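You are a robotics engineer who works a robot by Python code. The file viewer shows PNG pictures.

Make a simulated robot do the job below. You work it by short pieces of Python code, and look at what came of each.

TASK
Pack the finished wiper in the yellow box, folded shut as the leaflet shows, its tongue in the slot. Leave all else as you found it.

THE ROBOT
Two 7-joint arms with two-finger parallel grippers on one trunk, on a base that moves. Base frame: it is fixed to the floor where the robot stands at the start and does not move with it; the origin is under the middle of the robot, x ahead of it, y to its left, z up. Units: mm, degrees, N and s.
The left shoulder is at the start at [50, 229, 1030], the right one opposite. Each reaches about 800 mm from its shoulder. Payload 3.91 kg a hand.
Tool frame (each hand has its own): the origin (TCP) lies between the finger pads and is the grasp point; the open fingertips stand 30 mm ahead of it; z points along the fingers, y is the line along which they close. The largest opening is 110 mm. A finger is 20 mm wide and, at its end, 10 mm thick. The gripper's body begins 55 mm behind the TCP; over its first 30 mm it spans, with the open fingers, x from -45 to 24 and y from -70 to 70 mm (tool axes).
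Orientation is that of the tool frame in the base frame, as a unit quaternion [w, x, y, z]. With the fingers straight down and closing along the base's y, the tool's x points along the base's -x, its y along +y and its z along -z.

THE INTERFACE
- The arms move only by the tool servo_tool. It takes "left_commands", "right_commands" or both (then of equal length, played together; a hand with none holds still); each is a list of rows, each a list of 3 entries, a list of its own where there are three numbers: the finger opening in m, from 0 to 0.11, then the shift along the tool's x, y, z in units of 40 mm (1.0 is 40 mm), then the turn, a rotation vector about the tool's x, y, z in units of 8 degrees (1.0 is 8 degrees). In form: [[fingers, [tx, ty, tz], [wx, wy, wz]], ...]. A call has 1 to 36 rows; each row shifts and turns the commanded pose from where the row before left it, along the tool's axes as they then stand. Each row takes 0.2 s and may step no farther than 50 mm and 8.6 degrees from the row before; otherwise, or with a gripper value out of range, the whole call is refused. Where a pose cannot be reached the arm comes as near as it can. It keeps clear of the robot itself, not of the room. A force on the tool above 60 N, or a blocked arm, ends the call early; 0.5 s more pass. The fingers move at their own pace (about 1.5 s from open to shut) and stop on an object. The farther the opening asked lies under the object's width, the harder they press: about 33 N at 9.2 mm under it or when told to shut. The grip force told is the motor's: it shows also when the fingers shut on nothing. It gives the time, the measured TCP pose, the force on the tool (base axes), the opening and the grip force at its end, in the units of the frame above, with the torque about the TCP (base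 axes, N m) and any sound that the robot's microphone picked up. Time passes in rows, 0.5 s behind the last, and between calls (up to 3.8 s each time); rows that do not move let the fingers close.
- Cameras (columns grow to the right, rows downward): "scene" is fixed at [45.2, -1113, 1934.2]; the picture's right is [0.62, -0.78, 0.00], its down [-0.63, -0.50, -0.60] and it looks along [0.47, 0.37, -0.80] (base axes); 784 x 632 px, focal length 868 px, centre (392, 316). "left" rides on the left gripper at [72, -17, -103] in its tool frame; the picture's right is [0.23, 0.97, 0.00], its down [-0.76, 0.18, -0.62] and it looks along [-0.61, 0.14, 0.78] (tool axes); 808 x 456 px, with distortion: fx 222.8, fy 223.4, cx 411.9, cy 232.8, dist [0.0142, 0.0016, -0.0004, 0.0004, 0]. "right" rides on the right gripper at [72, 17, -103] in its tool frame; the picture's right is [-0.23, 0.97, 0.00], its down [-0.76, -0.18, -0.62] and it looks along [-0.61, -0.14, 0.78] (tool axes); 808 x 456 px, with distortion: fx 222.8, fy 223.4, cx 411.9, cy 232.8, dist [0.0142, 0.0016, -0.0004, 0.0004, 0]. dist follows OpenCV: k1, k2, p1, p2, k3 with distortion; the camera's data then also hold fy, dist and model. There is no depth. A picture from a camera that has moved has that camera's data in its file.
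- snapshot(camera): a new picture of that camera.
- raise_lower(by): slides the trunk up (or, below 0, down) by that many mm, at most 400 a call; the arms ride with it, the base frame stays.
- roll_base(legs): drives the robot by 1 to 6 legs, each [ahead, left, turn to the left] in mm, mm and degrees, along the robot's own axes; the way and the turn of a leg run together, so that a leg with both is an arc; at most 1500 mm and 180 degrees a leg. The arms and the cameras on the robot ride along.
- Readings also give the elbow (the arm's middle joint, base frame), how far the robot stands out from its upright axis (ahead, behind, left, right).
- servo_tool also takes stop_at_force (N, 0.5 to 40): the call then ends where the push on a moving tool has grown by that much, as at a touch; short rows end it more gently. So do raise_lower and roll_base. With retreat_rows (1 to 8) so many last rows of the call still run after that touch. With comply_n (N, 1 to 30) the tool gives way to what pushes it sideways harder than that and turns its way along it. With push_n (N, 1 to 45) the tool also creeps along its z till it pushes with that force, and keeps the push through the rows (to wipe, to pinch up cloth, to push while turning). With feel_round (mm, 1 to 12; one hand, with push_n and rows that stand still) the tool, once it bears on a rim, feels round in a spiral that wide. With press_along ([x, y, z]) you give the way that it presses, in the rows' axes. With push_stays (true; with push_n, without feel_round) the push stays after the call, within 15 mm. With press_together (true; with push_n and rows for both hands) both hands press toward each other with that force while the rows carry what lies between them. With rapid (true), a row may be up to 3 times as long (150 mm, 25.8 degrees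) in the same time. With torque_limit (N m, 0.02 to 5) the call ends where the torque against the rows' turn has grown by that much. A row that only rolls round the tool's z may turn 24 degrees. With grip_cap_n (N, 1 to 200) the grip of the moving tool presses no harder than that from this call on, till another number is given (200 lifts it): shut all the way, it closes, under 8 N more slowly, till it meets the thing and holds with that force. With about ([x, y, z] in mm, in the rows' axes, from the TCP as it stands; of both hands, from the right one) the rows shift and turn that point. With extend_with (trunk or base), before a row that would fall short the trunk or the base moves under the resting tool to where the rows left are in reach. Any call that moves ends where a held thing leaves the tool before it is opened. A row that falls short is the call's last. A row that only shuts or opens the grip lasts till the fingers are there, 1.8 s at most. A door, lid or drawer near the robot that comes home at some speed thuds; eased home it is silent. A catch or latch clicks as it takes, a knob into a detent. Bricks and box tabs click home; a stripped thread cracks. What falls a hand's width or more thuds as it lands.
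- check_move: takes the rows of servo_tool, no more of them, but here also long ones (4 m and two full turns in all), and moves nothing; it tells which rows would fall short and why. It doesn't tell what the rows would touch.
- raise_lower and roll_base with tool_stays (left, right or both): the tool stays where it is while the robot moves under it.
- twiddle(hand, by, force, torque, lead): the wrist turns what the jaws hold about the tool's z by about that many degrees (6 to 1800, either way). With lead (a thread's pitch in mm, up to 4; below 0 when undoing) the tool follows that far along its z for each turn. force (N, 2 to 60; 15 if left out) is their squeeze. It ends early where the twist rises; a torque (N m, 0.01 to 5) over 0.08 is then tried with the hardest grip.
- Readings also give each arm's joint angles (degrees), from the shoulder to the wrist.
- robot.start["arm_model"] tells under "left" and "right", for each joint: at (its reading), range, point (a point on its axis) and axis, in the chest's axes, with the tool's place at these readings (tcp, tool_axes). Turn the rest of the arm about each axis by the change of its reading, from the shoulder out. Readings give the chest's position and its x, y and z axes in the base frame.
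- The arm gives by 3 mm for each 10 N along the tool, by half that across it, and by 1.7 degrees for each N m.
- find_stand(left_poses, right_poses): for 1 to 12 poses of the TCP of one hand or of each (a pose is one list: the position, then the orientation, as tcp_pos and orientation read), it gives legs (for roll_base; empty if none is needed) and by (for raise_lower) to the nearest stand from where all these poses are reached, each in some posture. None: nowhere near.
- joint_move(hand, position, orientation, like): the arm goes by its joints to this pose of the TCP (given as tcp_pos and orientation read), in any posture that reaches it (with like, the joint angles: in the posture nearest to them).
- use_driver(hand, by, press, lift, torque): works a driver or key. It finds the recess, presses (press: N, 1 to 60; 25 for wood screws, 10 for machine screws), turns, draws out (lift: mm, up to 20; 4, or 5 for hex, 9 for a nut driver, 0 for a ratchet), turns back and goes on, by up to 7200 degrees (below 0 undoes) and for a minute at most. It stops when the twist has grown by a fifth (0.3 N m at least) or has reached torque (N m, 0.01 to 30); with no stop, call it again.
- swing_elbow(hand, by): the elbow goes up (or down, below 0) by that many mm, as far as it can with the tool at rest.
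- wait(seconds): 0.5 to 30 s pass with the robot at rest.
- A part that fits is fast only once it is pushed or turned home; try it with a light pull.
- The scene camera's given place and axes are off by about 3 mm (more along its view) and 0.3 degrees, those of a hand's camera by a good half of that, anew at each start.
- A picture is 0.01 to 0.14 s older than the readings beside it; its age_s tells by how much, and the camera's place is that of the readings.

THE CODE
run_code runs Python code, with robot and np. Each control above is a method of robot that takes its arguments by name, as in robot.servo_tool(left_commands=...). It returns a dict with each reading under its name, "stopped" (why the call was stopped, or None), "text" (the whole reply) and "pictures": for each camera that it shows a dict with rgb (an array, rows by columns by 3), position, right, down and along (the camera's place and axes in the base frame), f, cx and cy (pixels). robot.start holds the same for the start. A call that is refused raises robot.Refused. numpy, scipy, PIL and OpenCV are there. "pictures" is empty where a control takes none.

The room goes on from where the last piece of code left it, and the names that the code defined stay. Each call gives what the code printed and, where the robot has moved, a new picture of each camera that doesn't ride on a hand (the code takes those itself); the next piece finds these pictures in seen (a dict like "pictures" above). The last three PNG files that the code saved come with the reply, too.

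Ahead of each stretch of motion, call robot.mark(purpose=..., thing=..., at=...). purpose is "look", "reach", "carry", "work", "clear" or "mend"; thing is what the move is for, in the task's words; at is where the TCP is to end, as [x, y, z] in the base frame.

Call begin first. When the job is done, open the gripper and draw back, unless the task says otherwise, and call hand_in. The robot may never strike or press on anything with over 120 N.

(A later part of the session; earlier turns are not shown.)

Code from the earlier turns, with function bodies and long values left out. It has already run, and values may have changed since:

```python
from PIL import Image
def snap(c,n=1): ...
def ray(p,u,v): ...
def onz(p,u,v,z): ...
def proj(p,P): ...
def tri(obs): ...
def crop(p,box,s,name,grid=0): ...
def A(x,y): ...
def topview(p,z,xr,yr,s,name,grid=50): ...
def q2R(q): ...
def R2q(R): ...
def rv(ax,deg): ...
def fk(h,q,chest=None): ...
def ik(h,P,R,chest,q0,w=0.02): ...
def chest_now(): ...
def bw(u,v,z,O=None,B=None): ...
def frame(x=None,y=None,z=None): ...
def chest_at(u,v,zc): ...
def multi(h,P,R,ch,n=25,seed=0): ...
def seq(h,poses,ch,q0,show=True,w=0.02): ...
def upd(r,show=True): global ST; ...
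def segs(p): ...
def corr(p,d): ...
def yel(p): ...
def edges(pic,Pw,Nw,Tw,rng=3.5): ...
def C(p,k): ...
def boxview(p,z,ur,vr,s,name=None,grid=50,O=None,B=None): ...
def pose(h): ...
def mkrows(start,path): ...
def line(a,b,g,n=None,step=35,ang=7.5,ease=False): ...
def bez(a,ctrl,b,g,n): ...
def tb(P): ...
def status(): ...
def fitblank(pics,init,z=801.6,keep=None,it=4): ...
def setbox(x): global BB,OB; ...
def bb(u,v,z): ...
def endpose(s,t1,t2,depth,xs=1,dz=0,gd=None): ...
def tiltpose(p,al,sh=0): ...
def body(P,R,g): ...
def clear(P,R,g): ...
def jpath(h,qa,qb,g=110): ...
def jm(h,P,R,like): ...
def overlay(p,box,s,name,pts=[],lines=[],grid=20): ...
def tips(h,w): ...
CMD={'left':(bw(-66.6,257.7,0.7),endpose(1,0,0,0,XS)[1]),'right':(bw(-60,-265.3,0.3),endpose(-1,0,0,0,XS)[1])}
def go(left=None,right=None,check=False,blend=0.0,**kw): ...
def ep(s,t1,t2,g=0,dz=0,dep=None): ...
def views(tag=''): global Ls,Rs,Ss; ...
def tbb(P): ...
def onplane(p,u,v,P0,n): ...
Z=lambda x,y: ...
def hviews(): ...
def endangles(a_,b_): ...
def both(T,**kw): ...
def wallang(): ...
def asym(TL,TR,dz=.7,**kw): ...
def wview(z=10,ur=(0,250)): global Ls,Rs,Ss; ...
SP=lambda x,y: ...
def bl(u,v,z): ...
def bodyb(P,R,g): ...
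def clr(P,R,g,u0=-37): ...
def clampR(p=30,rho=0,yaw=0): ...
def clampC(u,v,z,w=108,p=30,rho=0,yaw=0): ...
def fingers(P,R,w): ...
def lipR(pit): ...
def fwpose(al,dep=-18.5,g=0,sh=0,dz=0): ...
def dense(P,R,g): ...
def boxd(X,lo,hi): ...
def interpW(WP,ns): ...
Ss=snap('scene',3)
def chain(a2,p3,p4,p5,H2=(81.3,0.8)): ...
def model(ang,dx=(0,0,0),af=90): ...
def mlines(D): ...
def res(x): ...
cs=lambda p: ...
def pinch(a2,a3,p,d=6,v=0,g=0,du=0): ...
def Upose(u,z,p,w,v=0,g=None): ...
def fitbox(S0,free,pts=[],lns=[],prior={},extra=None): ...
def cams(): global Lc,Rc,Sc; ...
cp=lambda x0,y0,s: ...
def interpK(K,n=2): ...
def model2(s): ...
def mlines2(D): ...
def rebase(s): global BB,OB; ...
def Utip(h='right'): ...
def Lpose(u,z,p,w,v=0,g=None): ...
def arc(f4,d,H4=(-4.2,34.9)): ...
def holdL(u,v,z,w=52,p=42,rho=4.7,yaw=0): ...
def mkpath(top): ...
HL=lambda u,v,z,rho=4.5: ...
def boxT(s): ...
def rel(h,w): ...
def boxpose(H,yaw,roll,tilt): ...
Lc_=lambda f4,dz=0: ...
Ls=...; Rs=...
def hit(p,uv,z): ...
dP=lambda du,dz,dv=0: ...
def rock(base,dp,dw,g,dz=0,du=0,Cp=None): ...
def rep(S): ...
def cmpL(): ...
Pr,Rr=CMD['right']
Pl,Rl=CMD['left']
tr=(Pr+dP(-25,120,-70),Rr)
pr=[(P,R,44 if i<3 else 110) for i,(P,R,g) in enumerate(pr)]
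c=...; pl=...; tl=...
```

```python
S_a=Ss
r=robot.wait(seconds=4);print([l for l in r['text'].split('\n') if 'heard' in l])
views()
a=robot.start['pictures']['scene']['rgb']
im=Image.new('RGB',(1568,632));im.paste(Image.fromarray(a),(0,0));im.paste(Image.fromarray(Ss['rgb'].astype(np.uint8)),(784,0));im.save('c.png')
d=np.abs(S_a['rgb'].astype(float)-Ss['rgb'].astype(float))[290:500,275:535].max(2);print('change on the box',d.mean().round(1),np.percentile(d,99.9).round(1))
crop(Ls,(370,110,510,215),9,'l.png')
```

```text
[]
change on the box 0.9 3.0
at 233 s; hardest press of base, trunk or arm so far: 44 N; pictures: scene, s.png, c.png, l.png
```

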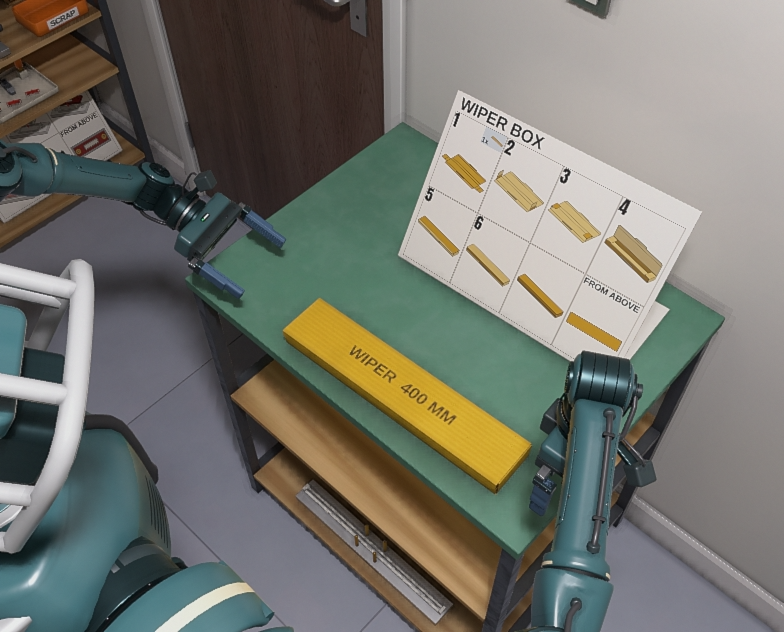

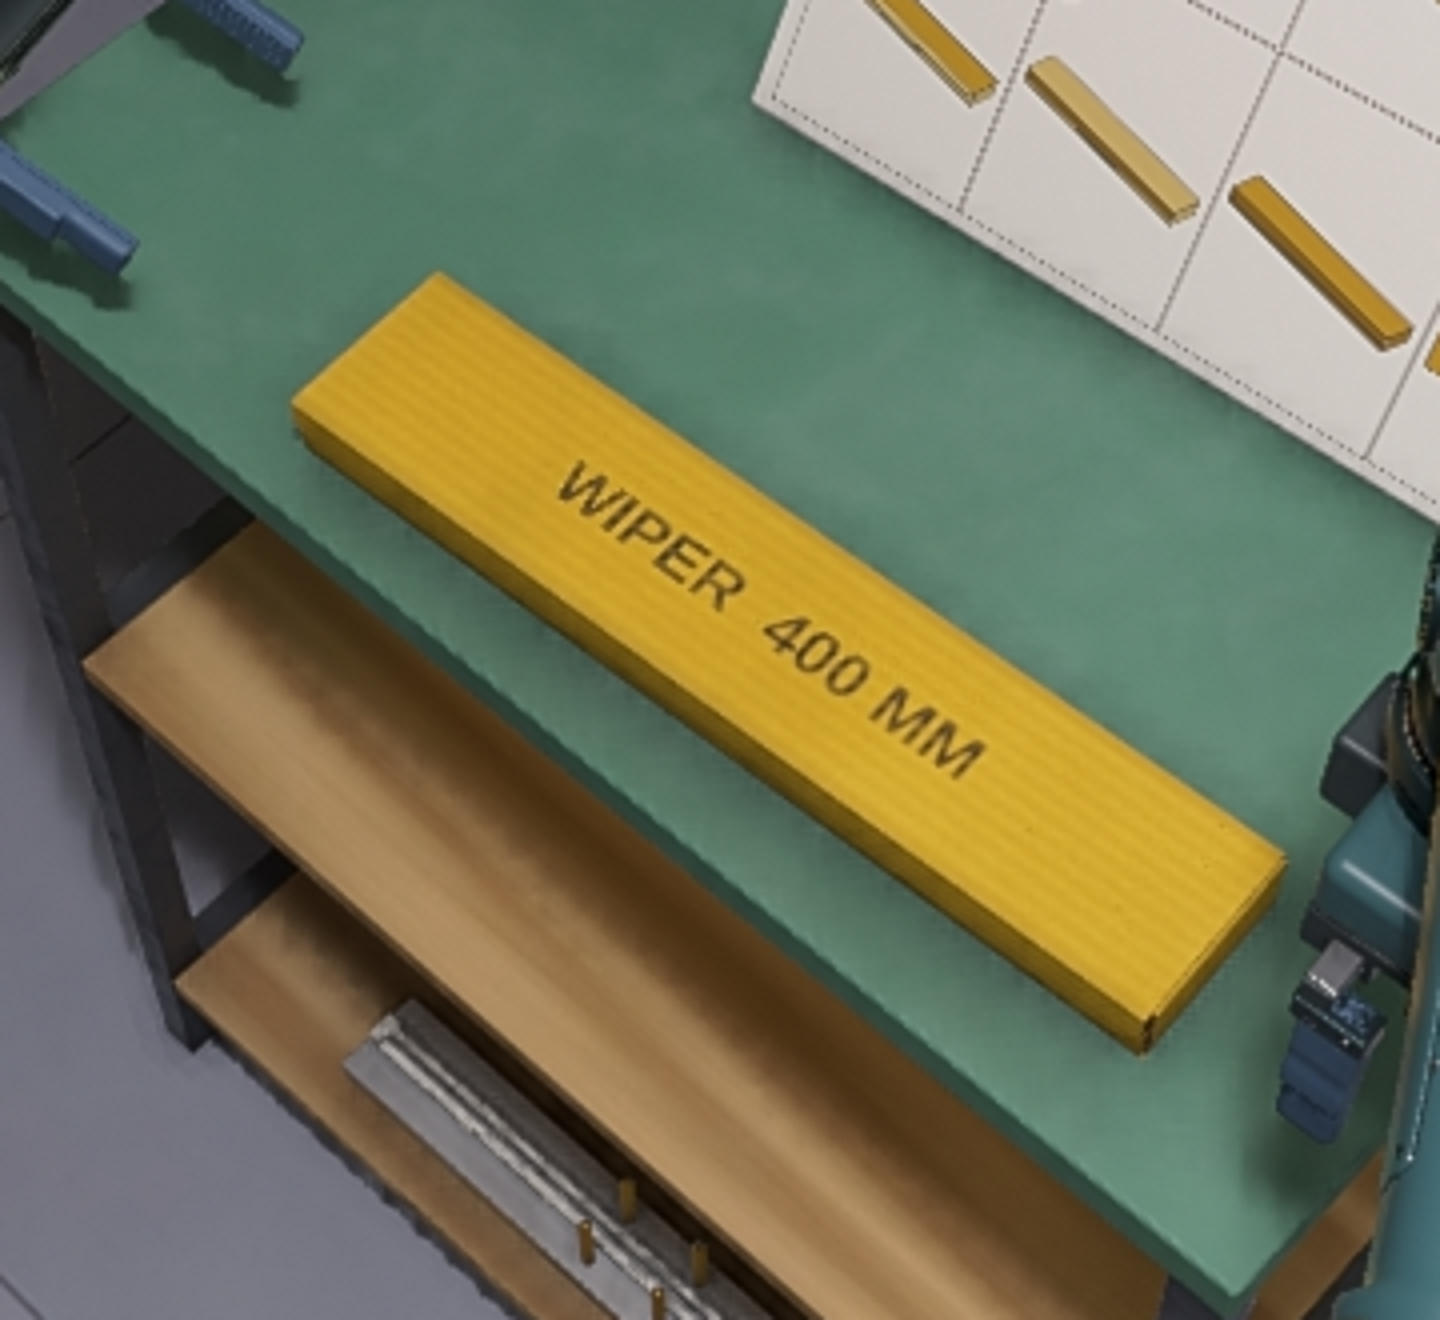

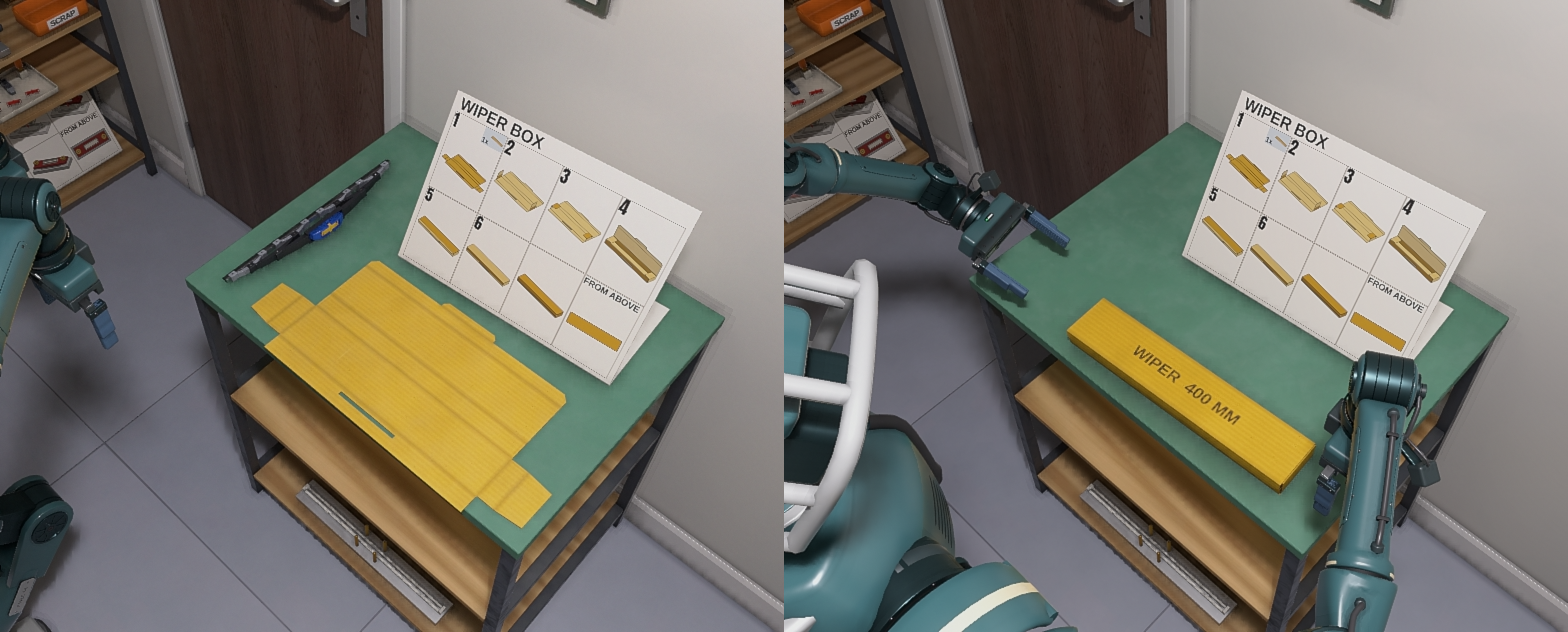

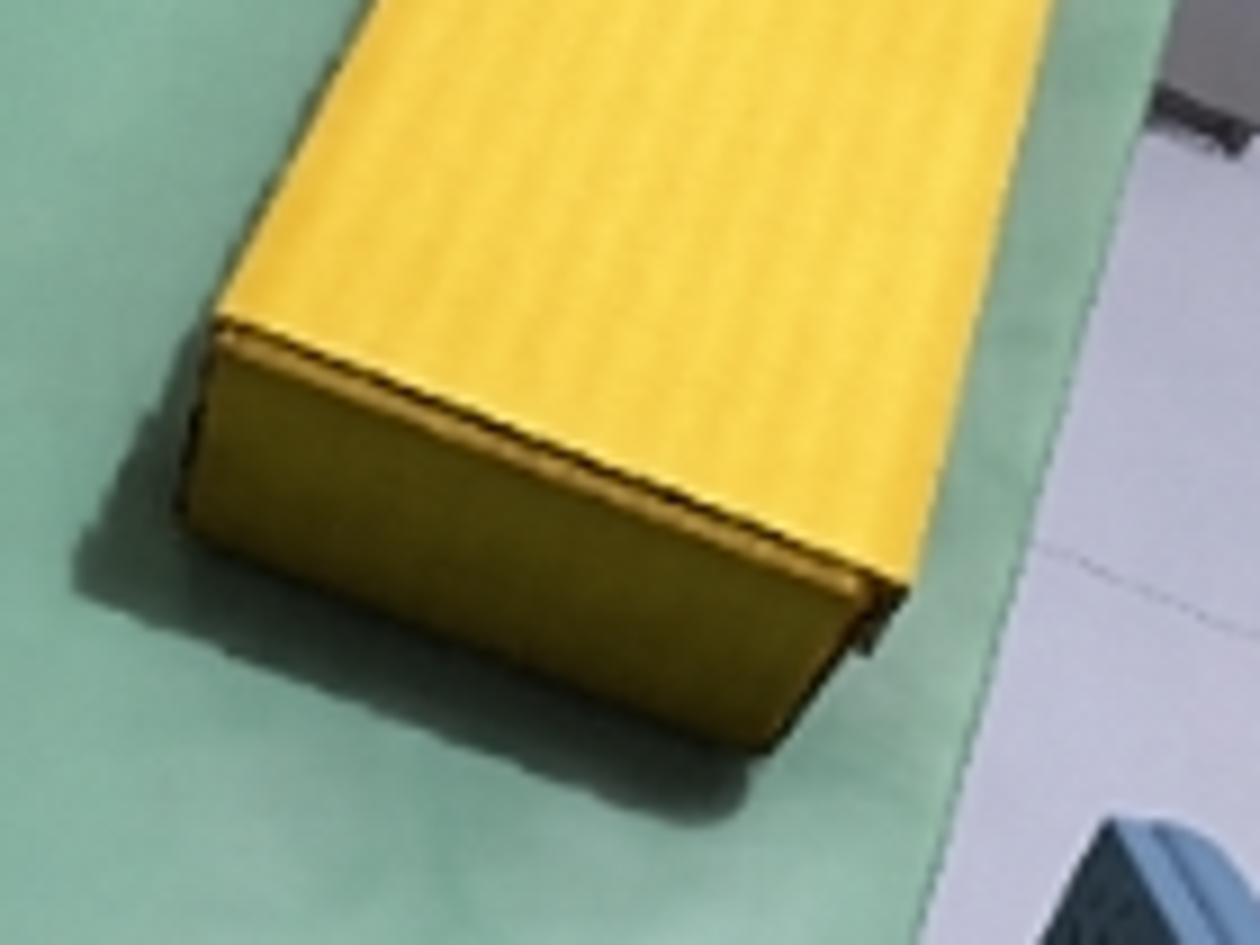

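Request:
hand_in()

```text
Handed in.
```

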